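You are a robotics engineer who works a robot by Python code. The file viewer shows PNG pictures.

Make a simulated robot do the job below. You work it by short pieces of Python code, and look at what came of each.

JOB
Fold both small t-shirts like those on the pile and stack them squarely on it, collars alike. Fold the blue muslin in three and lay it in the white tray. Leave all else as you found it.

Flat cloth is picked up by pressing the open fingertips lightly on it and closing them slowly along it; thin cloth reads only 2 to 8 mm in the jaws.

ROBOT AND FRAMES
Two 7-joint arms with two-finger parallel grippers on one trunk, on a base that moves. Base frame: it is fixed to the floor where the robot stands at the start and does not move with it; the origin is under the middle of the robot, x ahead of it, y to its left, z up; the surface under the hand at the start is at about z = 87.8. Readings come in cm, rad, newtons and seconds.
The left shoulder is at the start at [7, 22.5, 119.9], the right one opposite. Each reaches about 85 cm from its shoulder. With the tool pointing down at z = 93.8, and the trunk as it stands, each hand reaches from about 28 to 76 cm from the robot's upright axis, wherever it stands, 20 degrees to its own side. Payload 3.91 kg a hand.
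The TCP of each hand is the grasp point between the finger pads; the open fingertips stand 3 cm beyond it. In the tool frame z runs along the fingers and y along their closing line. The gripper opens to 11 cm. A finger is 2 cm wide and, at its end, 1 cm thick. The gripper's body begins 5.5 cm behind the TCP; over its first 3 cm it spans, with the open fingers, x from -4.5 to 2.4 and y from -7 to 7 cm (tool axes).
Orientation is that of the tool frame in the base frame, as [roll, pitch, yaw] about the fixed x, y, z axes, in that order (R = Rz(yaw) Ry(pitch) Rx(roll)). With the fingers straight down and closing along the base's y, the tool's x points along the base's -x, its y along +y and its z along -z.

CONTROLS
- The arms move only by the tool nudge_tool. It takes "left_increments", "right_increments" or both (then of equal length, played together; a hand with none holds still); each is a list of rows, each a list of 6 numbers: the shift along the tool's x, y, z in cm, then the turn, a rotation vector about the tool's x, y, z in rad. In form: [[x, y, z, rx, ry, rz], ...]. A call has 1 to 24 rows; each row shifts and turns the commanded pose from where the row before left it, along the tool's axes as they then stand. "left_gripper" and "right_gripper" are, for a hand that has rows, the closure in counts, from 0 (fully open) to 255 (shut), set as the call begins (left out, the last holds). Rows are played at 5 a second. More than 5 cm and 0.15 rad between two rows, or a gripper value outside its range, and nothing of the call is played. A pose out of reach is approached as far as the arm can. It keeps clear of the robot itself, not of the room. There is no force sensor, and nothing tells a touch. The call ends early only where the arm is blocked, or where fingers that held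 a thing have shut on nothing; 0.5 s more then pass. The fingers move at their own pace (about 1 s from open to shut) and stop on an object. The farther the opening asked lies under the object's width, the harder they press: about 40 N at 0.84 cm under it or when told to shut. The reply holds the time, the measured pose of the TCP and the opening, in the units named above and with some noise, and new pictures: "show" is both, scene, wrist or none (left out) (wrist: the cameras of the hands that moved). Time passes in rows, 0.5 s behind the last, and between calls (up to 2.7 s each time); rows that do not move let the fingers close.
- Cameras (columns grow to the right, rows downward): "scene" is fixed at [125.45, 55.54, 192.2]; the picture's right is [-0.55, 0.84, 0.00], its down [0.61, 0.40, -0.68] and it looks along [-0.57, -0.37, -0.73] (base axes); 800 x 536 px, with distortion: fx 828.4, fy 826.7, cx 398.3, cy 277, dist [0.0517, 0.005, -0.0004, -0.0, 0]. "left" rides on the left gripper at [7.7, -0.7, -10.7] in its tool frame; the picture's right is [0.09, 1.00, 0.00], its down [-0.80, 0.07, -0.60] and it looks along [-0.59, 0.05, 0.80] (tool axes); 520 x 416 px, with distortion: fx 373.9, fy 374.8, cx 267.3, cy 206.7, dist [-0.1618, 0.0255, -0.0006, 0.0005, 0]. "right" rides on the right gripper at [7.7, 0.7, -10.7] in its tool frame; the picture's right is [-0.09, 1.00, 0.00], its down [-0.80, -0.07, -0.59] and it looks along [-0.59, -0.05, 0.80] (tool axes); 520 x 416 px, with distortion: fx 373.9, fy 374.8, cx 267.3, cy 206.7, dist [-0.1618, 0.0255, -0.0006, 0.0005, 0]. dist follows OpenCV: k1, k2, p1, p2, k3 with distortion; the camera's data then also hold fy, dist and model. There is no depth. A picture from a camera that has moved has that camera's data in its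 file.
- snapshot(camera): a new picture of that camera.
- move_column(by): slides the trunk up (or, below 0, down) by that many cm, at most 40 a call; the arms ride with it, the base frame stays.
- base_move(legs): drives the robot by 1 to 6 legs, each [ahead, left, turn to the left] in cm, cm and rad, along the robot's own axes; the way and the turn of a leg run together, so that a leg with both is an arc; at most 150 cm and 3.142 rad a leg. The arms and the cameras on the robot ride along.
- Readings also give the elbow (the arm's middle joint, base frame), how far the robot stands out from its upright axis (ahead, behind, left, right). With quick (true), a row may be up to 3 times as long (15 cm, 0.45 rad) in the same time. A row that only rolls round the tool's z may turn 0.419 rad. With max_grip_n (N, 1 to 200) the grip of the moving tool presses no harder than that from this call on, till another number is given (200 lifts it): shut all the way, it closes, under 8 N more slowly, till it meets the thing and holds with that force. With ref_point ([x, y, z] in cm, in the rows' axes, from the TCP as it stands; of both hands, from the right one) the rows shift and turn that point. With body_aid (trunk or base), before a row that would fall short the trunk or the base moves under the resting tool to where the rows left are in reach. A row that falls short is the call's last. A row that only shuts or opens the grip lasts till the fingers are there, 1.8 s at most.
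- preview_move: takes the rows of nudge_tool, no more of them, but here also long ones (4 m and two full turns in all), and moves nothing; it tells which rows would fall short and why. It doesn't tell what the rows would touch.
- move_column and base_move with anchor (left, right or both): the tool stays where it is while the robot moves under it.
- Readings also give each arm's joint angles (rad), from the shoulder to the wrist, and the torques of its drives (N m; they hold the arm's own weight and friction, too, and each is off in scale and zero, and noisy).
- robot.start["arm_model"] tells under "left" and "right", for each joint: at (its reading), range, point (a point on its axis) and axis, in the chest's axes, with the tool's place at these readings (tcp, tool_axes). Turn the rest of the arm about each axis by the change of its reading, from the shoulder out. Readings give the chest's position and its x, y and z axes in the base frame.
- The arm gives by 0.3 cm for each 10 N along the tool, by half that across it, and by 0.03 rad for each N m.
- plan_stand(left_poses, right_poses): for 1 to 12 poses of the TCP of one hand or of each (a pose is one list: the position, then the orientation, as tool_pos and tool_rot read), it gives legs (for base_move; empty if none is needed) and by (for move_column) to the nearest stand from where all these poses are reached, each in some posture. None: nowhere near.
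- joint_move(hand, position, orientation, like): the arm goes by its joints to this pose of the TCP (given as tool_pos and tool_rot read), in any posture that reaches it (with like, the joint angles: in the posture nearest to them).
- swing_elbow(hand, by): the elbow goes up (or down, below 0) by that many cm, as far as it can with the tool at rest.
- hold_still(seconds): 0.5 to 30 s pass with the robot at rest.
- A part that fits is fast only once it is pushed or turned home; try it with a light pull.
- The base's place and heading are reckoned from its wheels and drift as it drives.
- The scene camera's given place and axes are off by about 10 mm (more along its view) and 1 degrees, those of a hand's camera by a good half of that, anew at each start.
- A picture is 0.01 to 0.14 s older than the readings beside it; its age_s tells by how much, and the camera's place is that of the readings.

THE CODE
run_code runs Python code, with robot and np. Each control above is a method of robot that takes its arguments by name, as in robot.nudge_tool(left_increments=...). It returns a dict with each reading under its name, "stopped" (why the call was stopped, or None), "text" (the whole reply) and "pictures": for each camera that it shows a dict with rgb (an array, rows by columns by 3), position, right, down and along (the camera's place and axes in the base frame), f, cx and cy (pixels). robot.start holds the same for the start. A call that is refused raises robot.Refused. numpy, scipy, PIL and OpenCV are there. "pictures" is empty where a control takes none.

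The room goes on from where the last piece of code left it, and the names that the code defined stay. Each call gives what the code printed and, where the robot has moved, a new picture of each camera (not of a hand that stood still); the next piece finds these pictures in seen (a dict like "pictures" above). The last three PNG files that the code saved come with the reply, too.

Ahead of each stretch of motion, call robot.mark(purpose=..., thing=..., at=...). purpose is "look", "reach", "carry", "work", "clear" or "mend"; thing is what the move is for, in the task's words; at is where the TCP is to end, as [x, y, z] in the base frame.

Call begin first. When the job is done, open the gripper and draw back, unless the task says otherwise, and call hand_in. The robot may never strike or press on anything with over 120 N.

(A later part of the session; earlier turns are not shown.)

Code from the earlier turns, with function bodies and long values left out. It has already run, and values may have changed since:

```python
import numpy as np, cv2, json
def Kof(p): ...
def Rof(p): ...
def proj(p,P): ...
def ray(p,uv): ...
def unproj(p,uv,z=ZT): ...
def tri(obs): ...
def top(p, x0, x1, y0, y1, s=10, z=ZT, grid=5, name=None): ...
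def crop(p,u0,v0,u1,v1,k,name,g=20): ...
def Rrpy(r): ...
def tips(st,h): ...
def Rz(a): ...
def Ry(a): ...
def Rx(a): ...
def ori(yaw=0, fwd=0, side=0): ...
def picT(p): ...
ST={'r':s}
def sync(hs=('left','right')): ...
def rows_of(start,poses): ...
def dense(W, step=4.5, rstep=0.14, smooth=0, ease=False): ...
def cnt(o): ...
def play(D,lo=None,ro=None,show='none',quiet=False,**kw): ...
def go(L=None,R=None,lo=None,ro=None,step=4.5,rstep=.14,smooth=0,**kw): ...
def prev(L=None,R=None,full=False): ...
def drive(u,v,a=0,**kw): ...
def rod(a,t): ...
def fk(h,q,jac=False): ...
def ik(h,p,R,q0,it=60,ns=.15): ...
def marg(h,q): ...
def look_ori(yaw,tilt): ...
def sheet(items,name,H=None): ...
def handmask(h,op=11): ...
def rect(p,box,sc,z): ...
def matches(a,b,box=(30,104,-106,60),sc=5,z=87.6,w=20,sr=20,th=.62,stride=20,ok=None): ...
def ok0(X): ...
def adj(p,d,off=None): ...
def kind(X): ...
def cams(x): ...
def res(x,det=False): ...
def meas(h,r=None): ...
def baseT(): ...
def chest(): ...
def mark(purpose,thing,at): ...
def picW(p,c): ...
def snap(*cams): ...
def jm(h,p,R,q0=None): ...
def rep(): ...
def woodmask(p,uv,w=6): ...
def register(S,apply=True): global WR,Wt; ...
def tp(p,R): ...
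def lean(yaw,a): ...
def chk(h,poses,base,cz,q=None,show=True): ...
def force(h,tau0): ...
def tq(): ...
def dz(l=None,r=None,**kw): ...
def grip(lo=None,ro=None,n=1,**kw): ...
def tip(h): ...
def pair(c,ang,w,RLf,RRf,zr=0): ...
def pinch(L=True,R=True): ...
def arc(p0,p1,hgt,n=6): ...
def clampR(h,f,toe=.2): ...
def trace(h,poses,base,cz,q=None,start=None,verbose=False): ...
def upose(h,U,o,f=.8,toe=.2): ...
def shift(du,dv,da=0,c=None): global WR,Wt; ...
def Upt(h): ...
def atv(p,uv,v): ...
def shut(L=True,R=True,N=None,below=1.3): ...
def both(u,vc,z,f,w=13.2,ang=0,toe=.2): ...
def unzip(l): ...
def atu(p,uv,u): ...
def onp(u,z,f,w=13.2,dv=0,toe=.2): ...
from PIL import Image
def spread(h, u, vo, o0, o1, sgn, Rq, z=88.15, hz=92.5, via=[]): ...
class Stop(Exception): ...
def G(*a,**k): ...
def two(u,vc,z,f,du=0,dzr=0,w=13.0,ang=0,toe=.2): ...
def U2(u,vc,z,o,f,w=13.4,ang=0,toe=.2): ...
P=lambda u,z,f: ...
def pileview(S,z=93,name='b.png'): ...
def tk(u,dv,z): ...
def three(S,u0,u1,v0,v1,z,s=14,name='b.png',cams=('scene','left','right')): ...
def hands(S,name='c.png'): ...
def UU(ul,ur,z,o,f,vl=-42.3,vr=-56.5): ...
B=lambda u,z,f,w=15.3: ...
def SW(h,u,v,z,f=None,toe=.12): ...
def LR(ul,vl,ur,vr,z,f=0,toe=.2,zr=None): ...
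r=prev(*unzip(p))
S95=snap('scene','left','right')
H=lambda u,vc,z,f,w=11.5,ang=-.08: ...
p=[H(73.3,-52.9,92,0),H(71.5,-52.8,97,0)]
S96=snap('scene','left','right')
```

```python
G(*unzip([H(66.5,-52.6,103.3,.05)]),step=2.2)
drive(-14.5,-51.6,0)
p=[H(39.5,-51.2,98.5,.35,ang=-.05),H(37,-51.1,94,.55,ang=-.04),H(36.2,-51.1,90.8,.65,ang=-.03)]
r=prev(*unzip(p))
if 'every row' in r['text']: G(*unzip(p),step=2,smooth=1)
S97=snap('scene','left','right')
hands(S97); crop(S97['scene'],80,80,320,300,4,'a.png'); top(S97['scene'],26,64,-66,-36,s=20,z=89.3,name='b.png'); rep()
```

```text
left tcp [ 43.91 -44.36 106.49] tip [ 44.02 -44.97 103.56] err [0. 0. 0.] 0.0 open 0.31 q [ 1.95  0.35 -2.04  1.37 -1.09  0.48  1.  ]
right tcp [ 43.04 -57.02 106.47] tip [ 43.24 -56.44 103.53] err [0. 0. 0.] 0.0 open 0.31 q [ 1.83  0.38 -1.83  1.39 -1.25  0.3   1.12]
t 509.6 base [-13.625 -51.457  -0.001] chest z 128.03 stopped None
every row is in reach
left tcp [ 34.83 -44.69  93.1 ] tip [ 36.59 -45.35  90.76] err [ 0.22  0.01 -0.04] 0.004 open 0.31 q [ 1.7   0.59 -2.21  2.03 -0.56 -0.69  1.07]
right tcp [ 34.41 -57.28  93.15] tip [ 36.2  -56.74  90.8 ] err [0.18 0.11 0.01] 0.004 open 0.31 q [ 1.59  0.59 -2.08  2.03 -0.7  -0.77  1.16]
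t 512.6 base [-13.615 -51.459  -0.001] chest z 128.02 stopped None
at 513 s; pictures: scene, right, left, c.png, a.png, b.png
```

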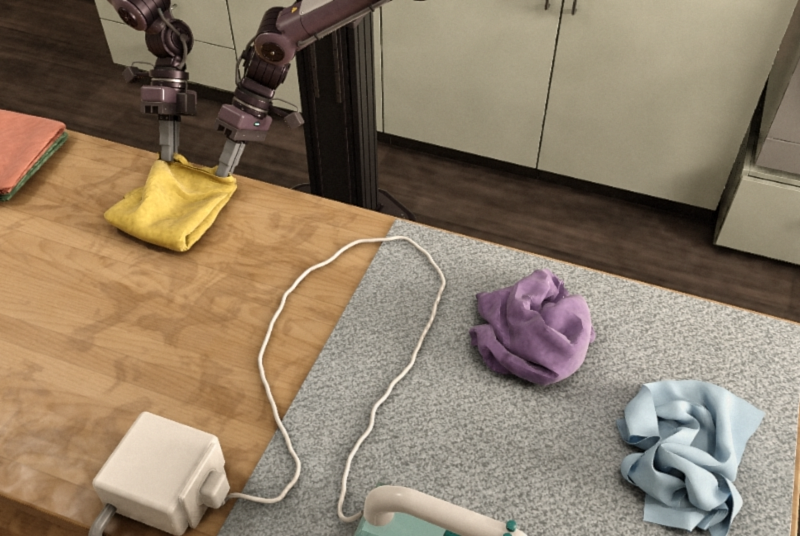

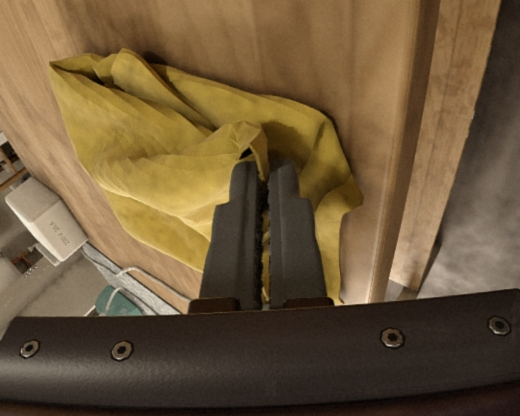

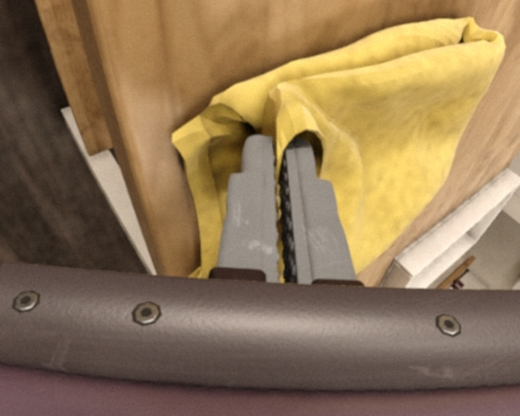

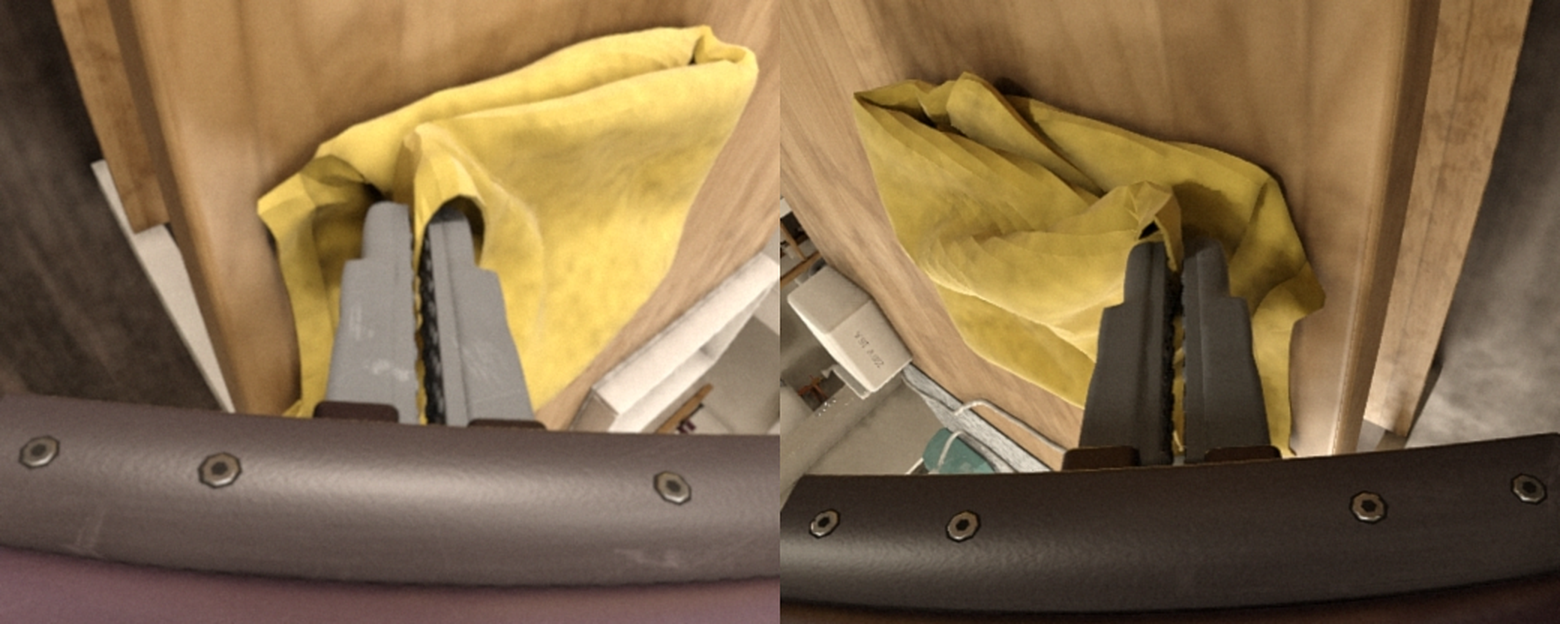

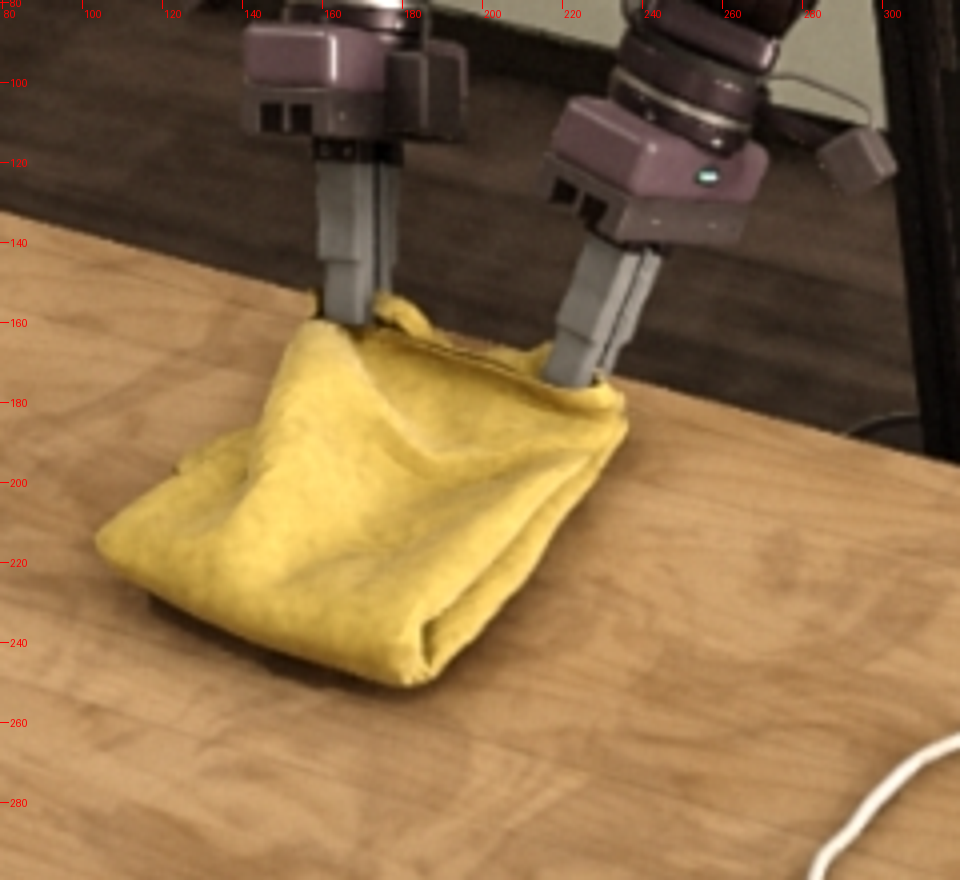

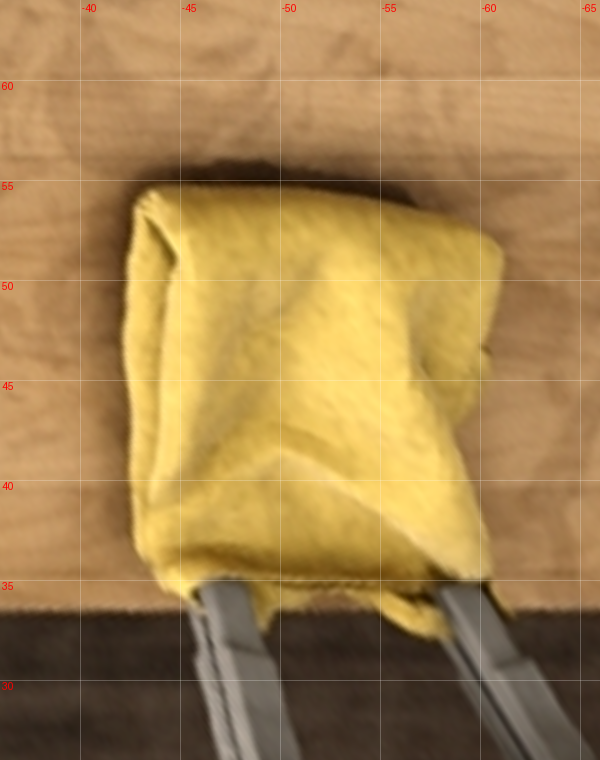

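```python
G(*unzip([H(36.0,-51.1,89.8,.65,ang=-.03)]),step=1.2)
mark('clear','yellow t-shirt',(50,-45,100))
a_=H(36.0,-51.1,90.1,.65,ang=-.03)
play({'left':[a_[0]]*2,'right':[a_[1]]*2},1.8,1.8,quiet=True,max_grip_n=200)
G(*unzip([H(32.5,-51.1,90.4,.55,ang=-.03)]),step=1.2)
G(*unzip([H(32,-51.1,94,.35,ang=-.03),H(40,-51.3,99,.2,ang=-.03),H(46,-51.4,99,.1,ang=-.03)]),step=4,smooth=1)
S98=snap('scene','left','right')
hands(S98); crop(S98['scene'],80,80,320,300,4,'a.png'); three(S98,28,60,-66,-36,89.5,s=16); Image.open('c.png').save('c.png');Image.open('a.png').save('a.png'); rep()
```

```text
left tcp [ 46.16 -44.97 101.75] tip [ 46.44 -45.58  98.83] err [ 0.26  0.07 -0.18] 0.003 open 1.8 q [ 1.8   0.32 -1.98  1.28 -1.08  0.34  0.97]
right tcp [ 45.69 -57.66 101.93] tip [ 46.01 -57.07  99.01] err [0.18 0.08 0.  ] 0.003 open 1.8 q [ 1.75  0.36 -1.87  1.3  -1.15  0.24  1.01]
t 518.0 base [-13.615 -51.459  -0.001] chest z 128.12 stopped None
at 518 s; pictures: scene, right, left, b.png, c.png, a.png
```

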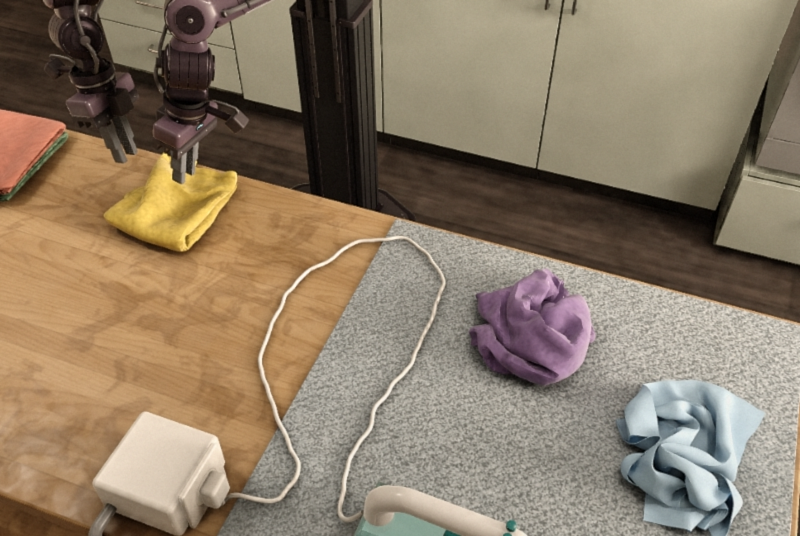

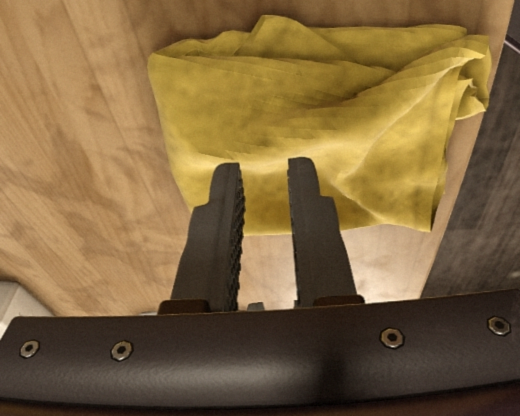

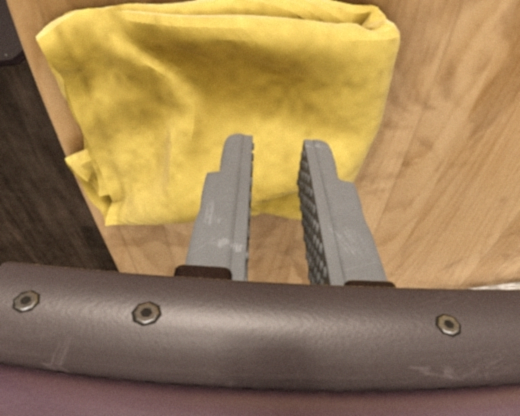

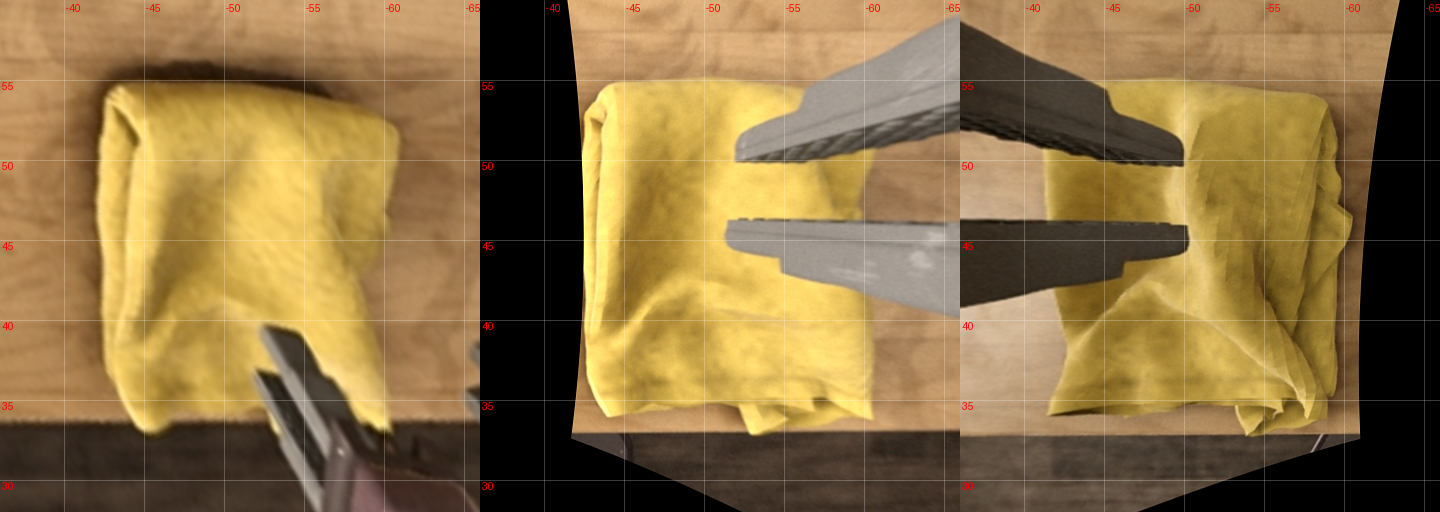

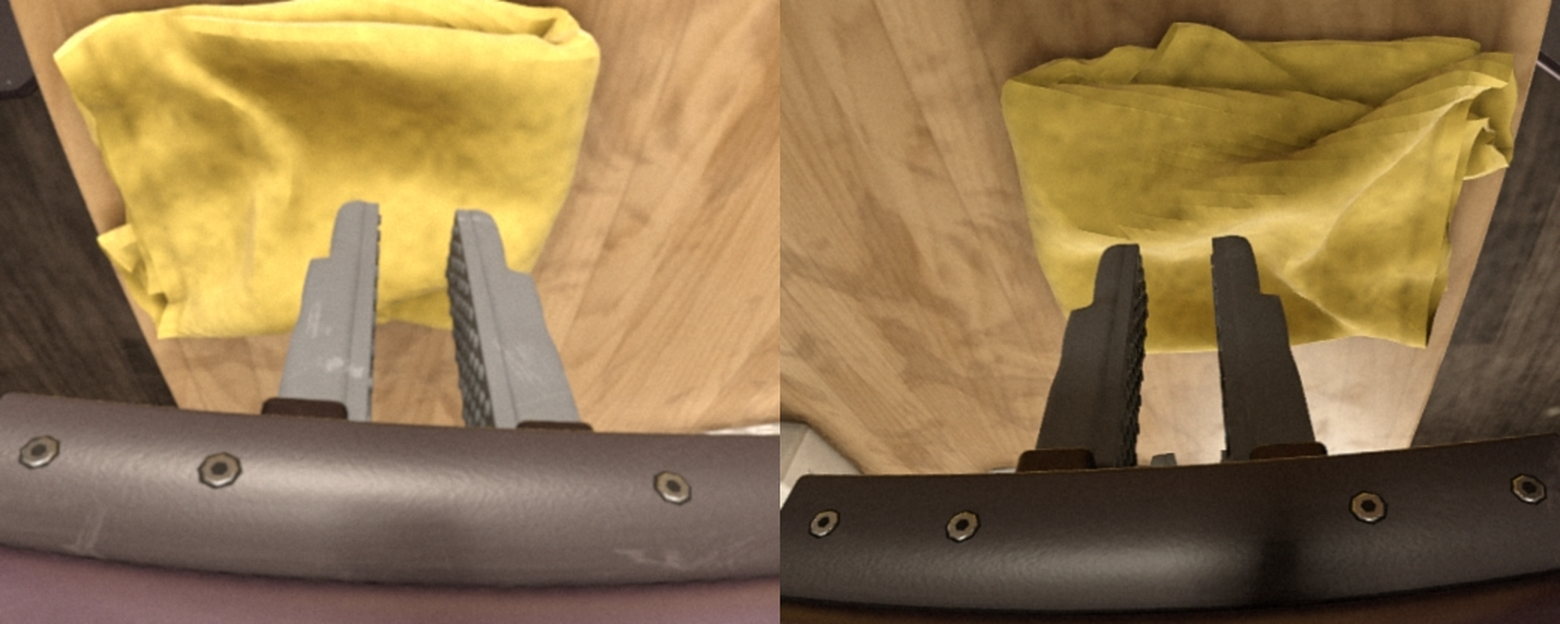

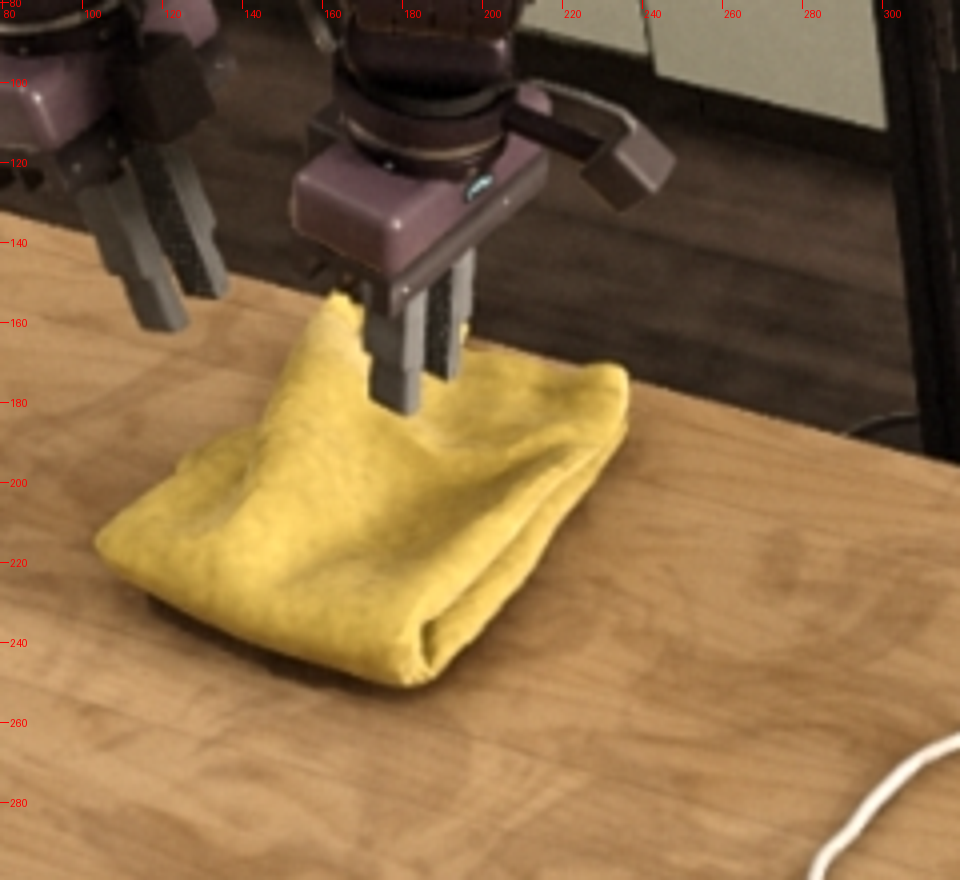

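```python
def pats(lst,z,hz,o,toe=.3,ang=0):
    Z=Rz(ang); P_=lambda a,zz:(tp((a[0],a[1],zz),Z@clampR('left',0,toe)),tp((a[2],a[3],zz),Z@clampR('right',0,toe)))
    G(*unzip([P_(lst[0],hz)]),o,o,step=3.5)
    D=[]
    for i,a in enumerate(lst):
        zz=a[4] if len(a)>4 else z
        D+=[P_(a,(hz+zz)/2-.6),P_(a,zz),P_(a,zz),P_(a,hz)]
        if i+1<len(lst):
            b=lst[i+1]; m=int(np.ceil(max(np.hypot(a[0]-b[0],a[1]-b[1]),np.hypot(a[2]-b[2],a[3]-b[3]))/4.7))
            D+=[P_(np.array(a[:4])+(np.array(b[:4])-np.array(a[:4]))*(k+1)/m,hz) for k in range(m)]
    Lp,Rp=unzip(D)
    if not play({'left':Lp,'right':Rp},quiet=True): raise Stop('pat')
mark('work','folded yellow t-shirt: pat it flat',(43,-45,96))
pats([(50,-45.3,50,-53),(50,-49.3,50,-57),(41,-48.5,42,-56.2,89.5),(43,-44.8,43,-52.5,89.5)],89.3,93.6,5.5)
G(*unzip([LR(38,-45.3,38,-56.6,96)]),2,2)
S99=snap('scene','left','right')
three(S99,28,60,-66,-36,89.5,s=16); hands(S99); crop(S99['scene'],80,80,320,300,4,'a.png'); rep()
```

```text
left tcp [ 38.07 -44.69  98.93] tip [ 38.09 -45.3   95.99] err [ 0.07  0.01 -0.01] 0.007 open 2.01 q [ 1.7   0.48 -1.85  1.56 -1.16  0.2   1.11]
right tcp [ 38.07 -57.09  98.87] tip [ 38.07 -56.48  95.93] err [ 0.07  0.11 -0.07] 0.005 open 2.01 q [ 1.67  0.46 -1.81  1.54 -1.19  0.18  1.11]
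t 527.0 base [-13.615 -51.459  -0.001] chest z 128.05 stopped None
at 527 s; pictures: scene, right, left, b.png, c.png, a.png
```

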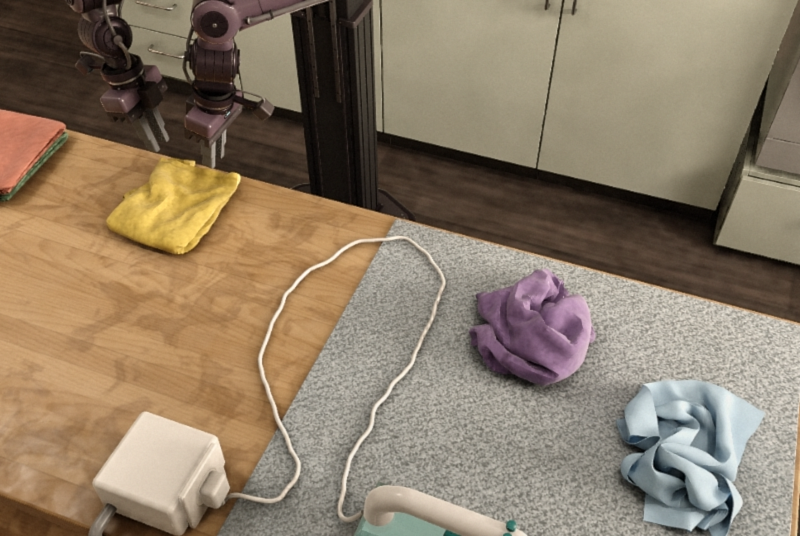

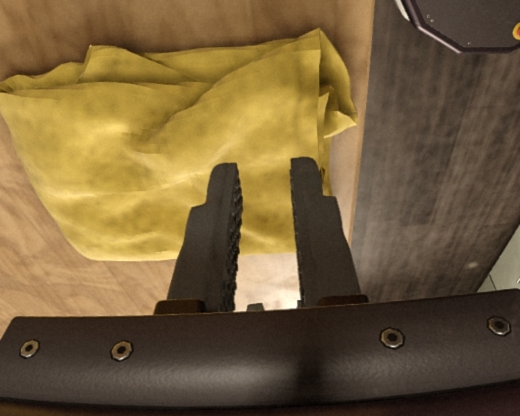

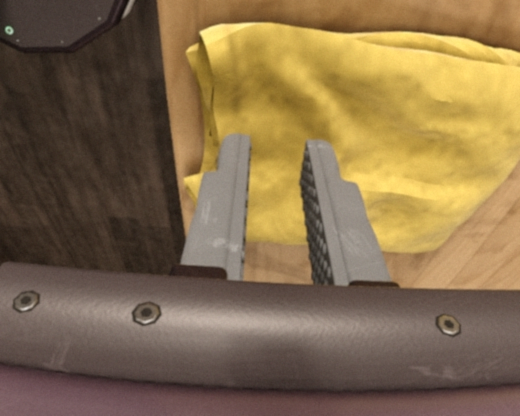

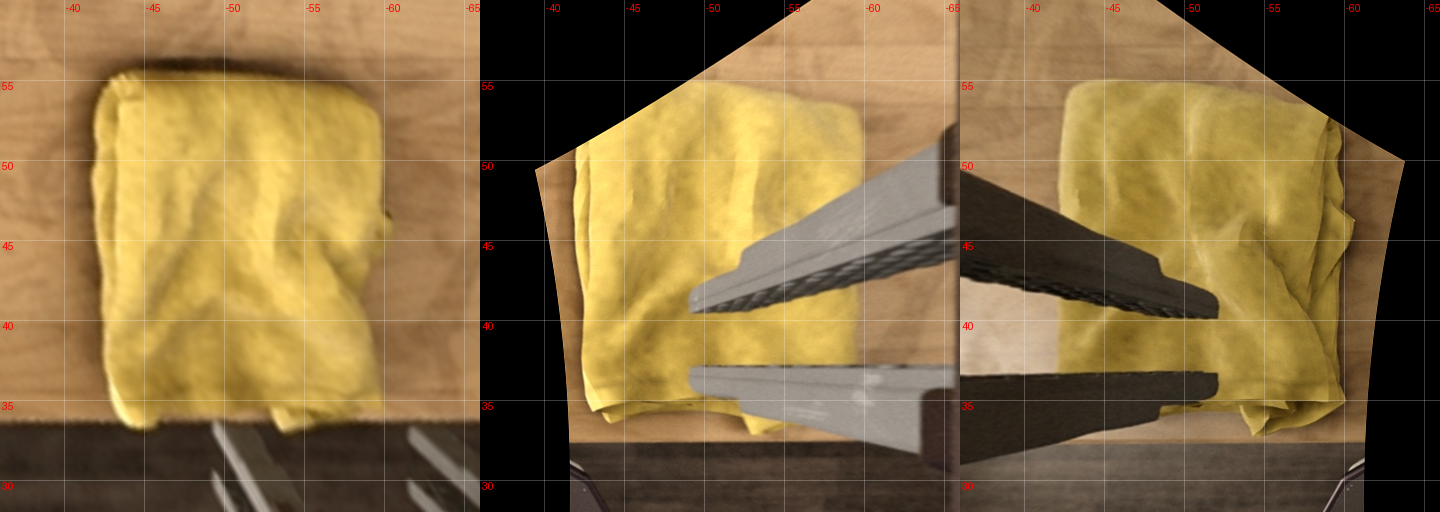

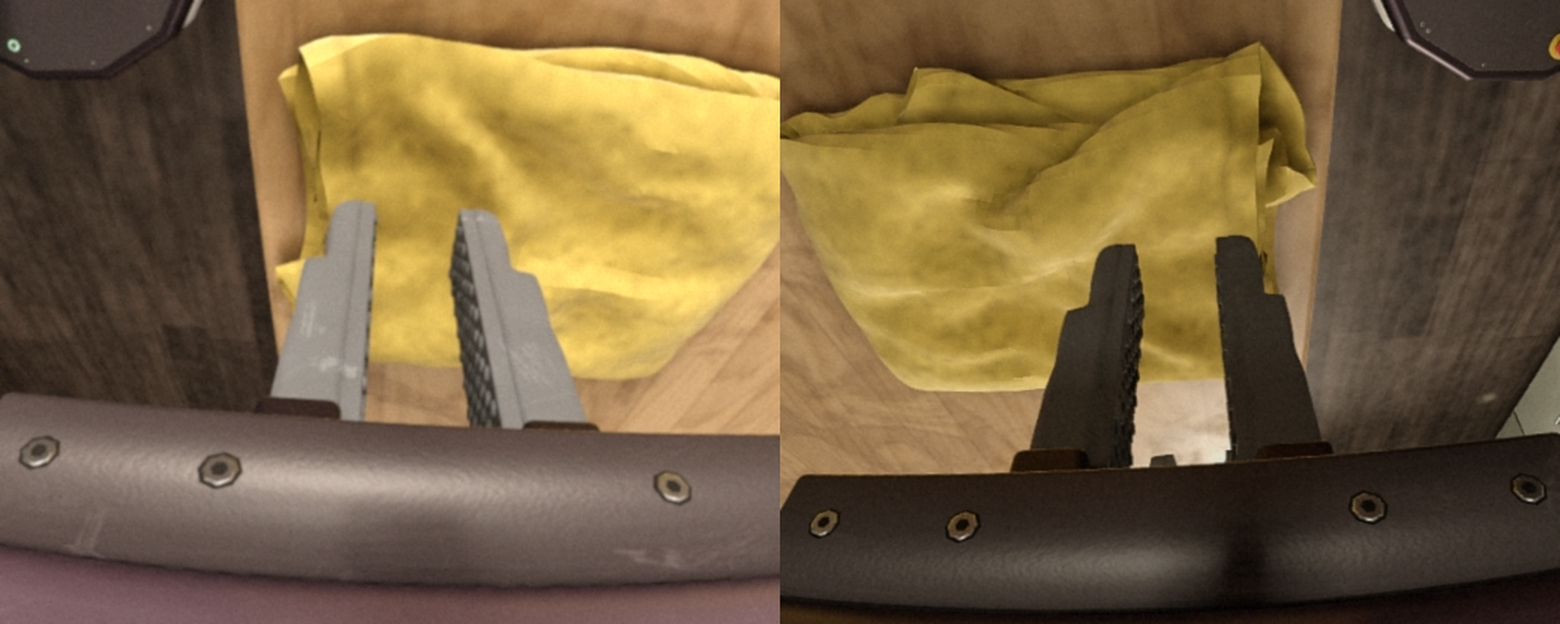

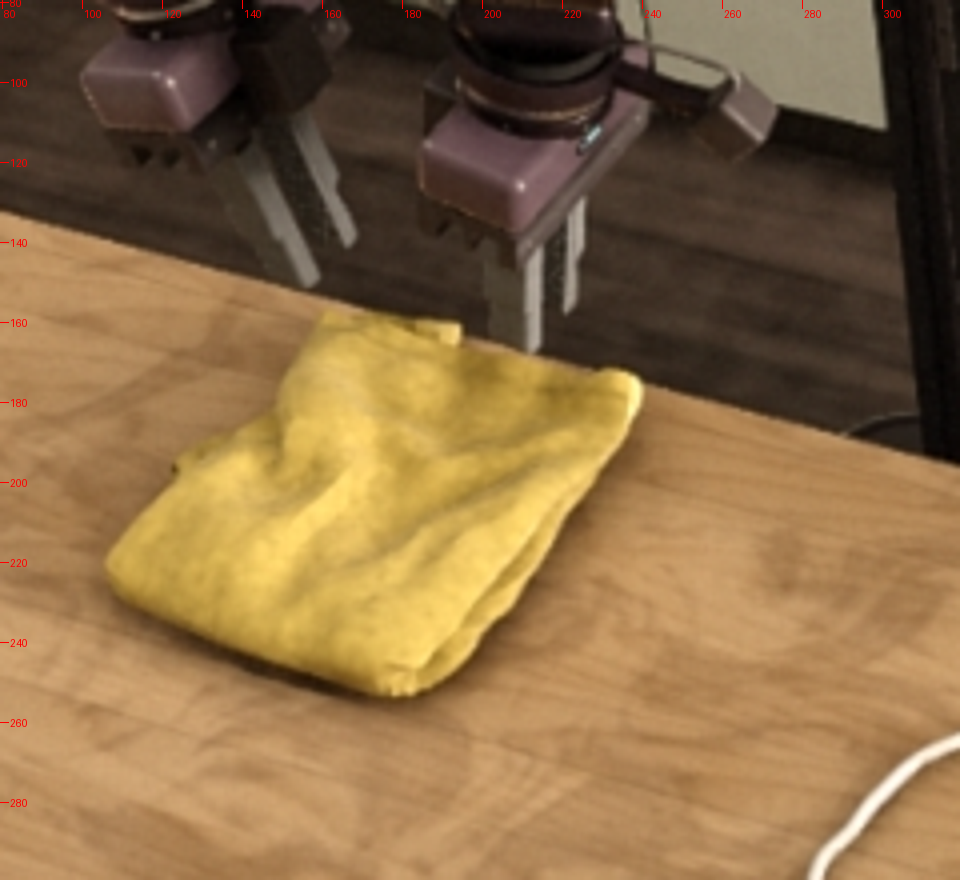

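```python
mark('reach','folded yellow t-shirt',(29,-44,90.6))
vc=-50.9; W_=12.6
G(*unzip([U2(38.5,vc,88.75,2,0,W_)]),step=2.4); rep()
G(*unzip([U2(32.2,vc,88.75,2,0,W_)]),step=1.4)
p1=[U2(32.2,vc,91.6,2,0.05,W_)]
p2=[U2(32.3,vc,91.8,7,.3,W_),U2(32.3,vc,91.5,7,.6,W_),U2(32.3,vc,90.2,7,.9,W_)]
r=prev(*unzip(p1+p2))
if 'every row' in r['text']:
    G(*unzip(p1)); G(*unzip(p2),7,7,smooth=1)
S100=snap('scene','left','right')
hands(S100); crop(S100['scene'],100,80,320,280,4,'a.png'); rep()
```

```text
left tcp [ 37.58 -44.03  91.76] tip [ 37.6  -44.64  88.82] err [ 0.08 -0.02  0.07] 0.009 open 2.01 q [ 1.57  0.47 -1.91  1.51 -1.05  0.11  1.05]
right tcp [ 37.63 -57.67  91.69] tip [ 37.63 -57.06  88.75] err [ 0.13  0.13 -0.  ] 0.006 open 2.01 q [ 1.55  0.45 -1.88  1.49 -1.06  0.1   1.06]
t 528.3 base [-13.606 -51.462  -0.001] chest z 128.14 stopped None
every row is in reach
left tcp [ 27.87 -43.96  89.24] tip [ 30.17 -44.54  87.41] err [ 0.05  0.05 -0.05] 0.003 open 6.97 q [ 1.5   0.53 -2.57  2.13  0.52 -1.17  0.31]
right tcp [ 27.9  -57.73  89.22] tip [ 30.2  -57.13  87.39] err [ 0.08  0.07 -0.07] 0.002 open 7.0 q [ 1.54  0.46 -2.56  2.13  0.36 -1.21  0.51]
t 532.9 base [-13.615 -51.459  -0.001] chest z 128.0 stopped None
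at 533 s; pictures: scene, right, left, c.png, a.png
```

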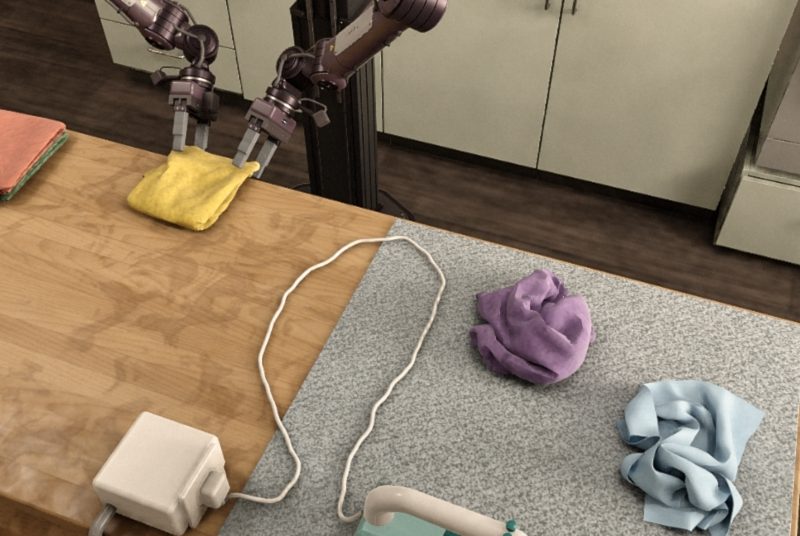

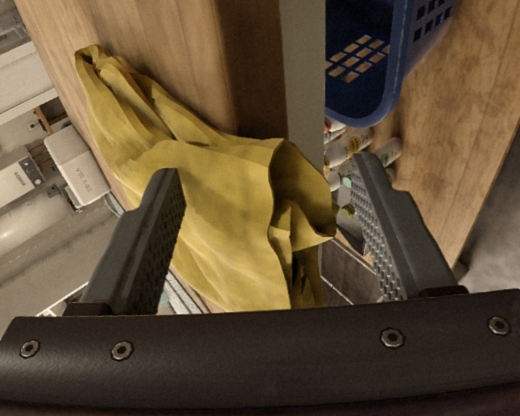

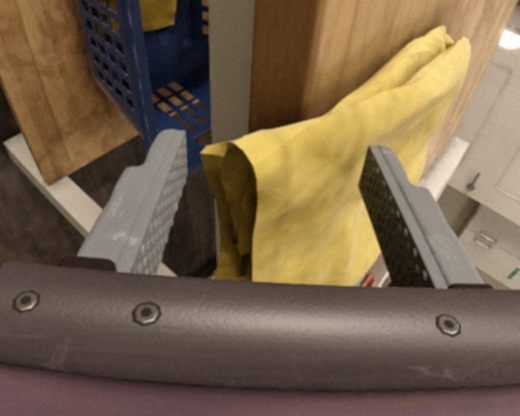

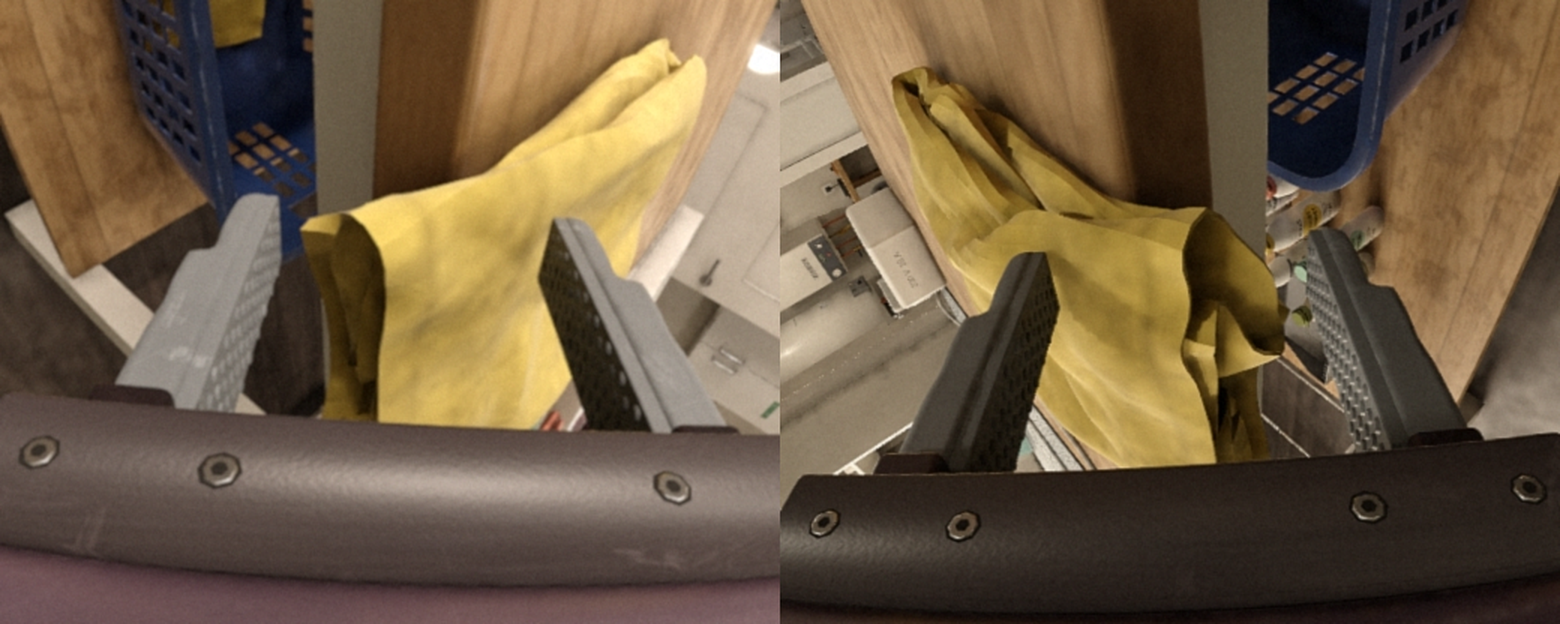

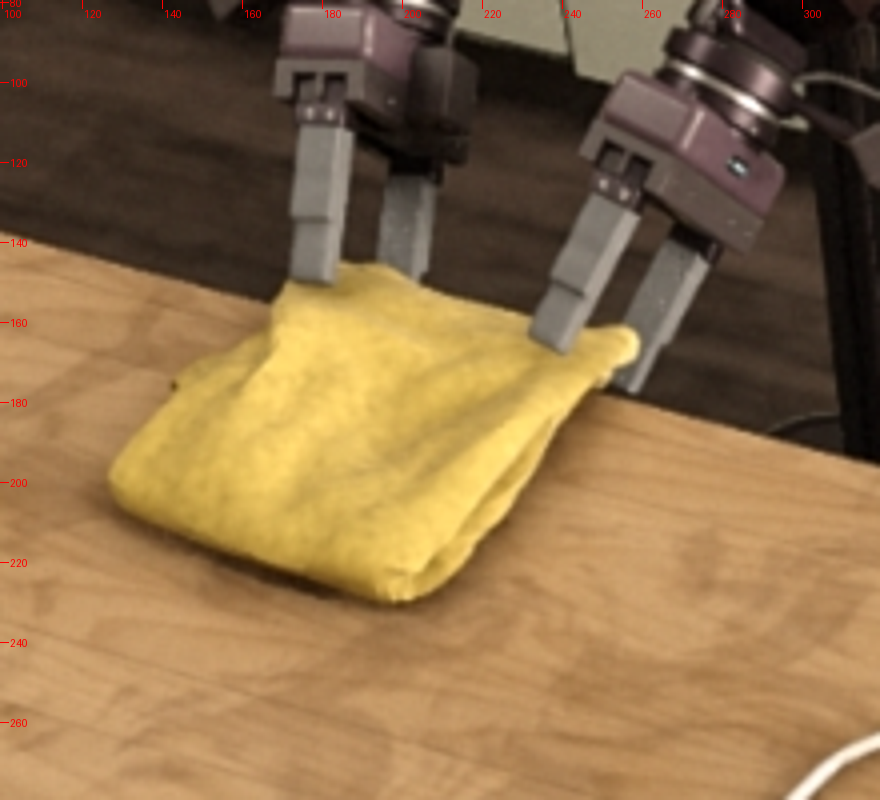

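```python
G(*unzip([U2(32.3,vc,89.9,2.6,.92,W_)]),2.6,2.6,step=1.2)
shut(N=25,below=1.4)
S101=snap('scene','left','right')
hands(S101); crop(S101['scene'],100,80,320,280,4,'a.png')
qL=np.array(ST['r']['left_joint angles']); qR=np.array(ST['r']['right_joint angles'])
pl=[both(31.6,vc,91,.65,W_),both(32,vc,96,.45,W_),both(35,vc,103,.3,W_),both(38,vc,115,0,W_)]
Lp,Rp=unzip(pl);a_=trace('left',Lp,(-13.6,-51.5,0),128,q=qL);b_=trace('right',Rp,(-13.6,-51.5,0),128,q=qR)
PA2=.095
def on2(u,z,f,w=W_,dv=0): return both(u,-89.45+(u-35.5)*PA2+dv,z,f,w,PA2)
p2=[on2(35.5,112,-.1),on2(36,109,-.2),on2(42,105,-.4),on2(48,99,-.6),on2(52.5,93,-.8),on2(57,95,-.7)]
Lp,Rp=unzip(p2)
for bu in (3,6,8):
  for cz in (128,):
    bb=(bu,-89.45+(bu-35.5)*PA2,PA2); print(bu,cz); trace('left',Lp,bb,cz,q=a_); trace('right',Rp,bb,cz,q=b_)
```

```text
left tcp [ 29.07 -44.    90.59] tip [ 31.41 -44.6   88.8 ] err [-0.1   0.   -0.06] 0.007 open 1.02 q [ 1.47  0.61 -2.49  2.14  0.51 -1.14  0.22]
right tcp [ 29.31 -57.65  90.62] tip [ 31.66 -57.06  88.84] err [ 0.14  0.14 -0.03] 0.003 open 0.82 q [ 1.56  0.5  -2.52  2.13  0.32 -1.2   0.5 ]
t 536.4 base [-13.615 -51.459  -0.001] chest z 128.02 stopped None
left 0.34(j4) 0.20(j5) 0.15(j5) 0.19(j5)
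right 0.36(j4) 0.19(j5) 0.16(j5) 0.20(j5)
3 128
left 0.25(j4) 0.33(j4) 0.37(j5) 0.23(j3) X16(j3) X17(j3)
right 0.25(j4) 0.33(j4) 0.37(j5) 0.22(j3) X16(j3) X17(j3)
6 128
left 0.15(j4) 0.22(j4) 0.37(j5) 0.31(j3) X10(j3) X13(j3)
right 0.15(j4) 0.22(j4) 0.37(j5) 0.31(j3) X10(j3) X14(j3)
8 128
left 0.08(j4) 0.15(j4) 0.37(j5) 0.36(j3) X4(j3) X8(j3)
right 0.08(j4) 0.15(j4) 0.37(j5) 0.35(j3) X4(j3) X9(j3)
at 536 s; pictures: scene, right, left, c.png, a.png
```

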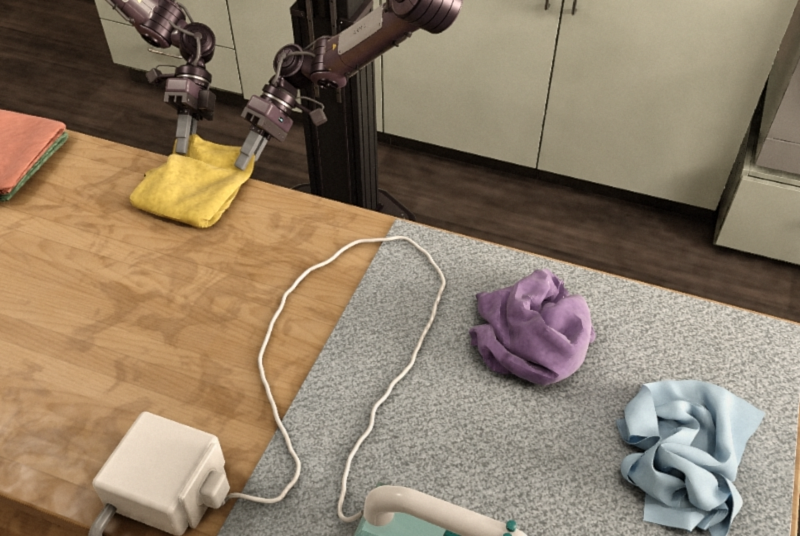

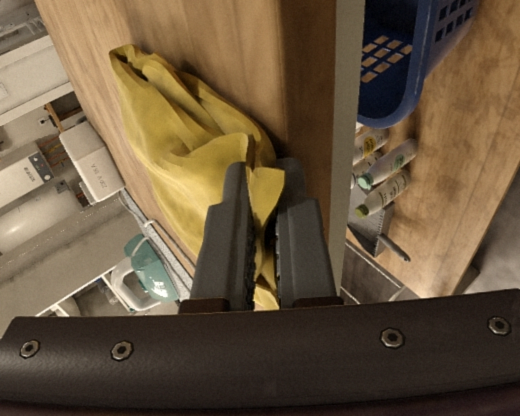

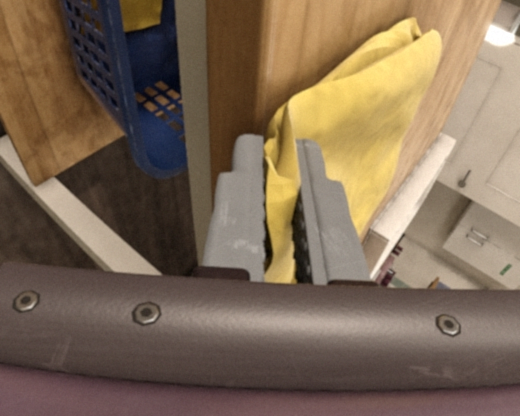

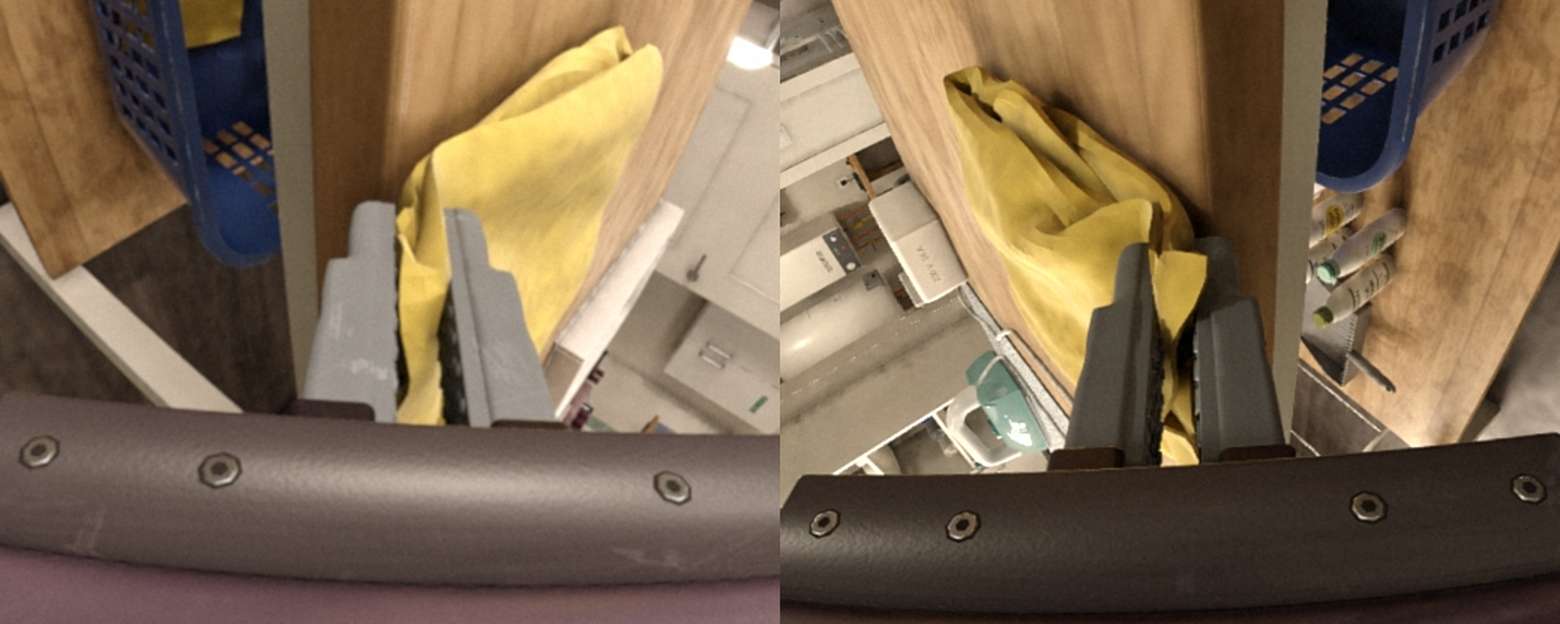

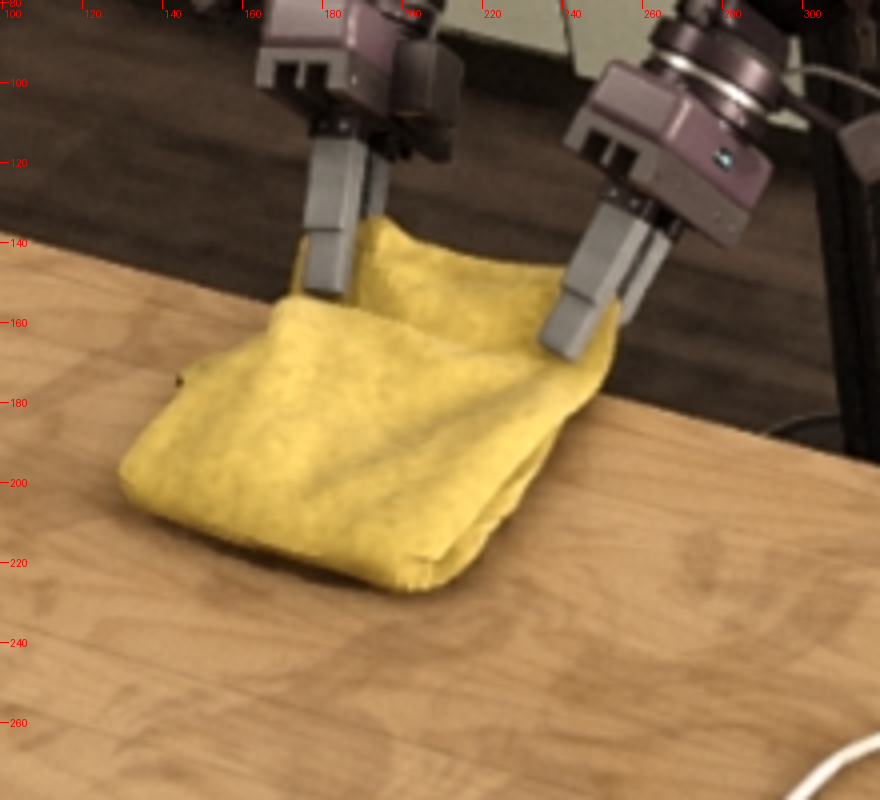

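```python
mark('carry','folded yellow t-shirt',(37,-83,116))
pl=[both(31.6,vc,91,.65,W_),both(32,vc,96,.45,W_),both(33,vc,103,.25,W_),both(27,vc,114,0,W_)]
r=prev(*unzip(pl))
if 'every row' in r['text']:
    G(*unzip(pl),step=3,smooth=1)
    S102=snap('scene')
    drive(7.5,-89.45+(7.5-35.5)*PA2-.5,PA2)
S103=snap('scene','left','right')
crop(S102['scene'],120,0,380,260,3,'a.png'); hands(S103); pileview(S103,91.3); Image.open('c.png').save('c.png');Image.open('a.png').save('a.png')
register(S103,apply=False)
```

```text
every row is in reach
left tcp [ 47.66 -80.4  116.85] tip [ 47.74 -81.   113.91] err [0. 0. 0.] 0.0 open 0.82 q [ 2.18  0.66 -1.76  2.04 -1.3   0.54  1.46]
right tcp [ 49.12 -94.13 116.84] tip [ 49.06 -93.51 113.9 ] err [0. 0. 0.] 0.0 open 0.75 q [ 2.24  0.62 -1.83  2.03 -1.23  0.57  1.5 ]
t 542.9 base [  7.767 -92.097   0.114] chest z 127.94 stopped None
register: n 21 of 22 at [ 53. -74.] spread [19.  8.] shift [-0.17 -1.15] turn -0.015
at 544 s; pictures: scene, right, left, b.png, c.png, a.png
```

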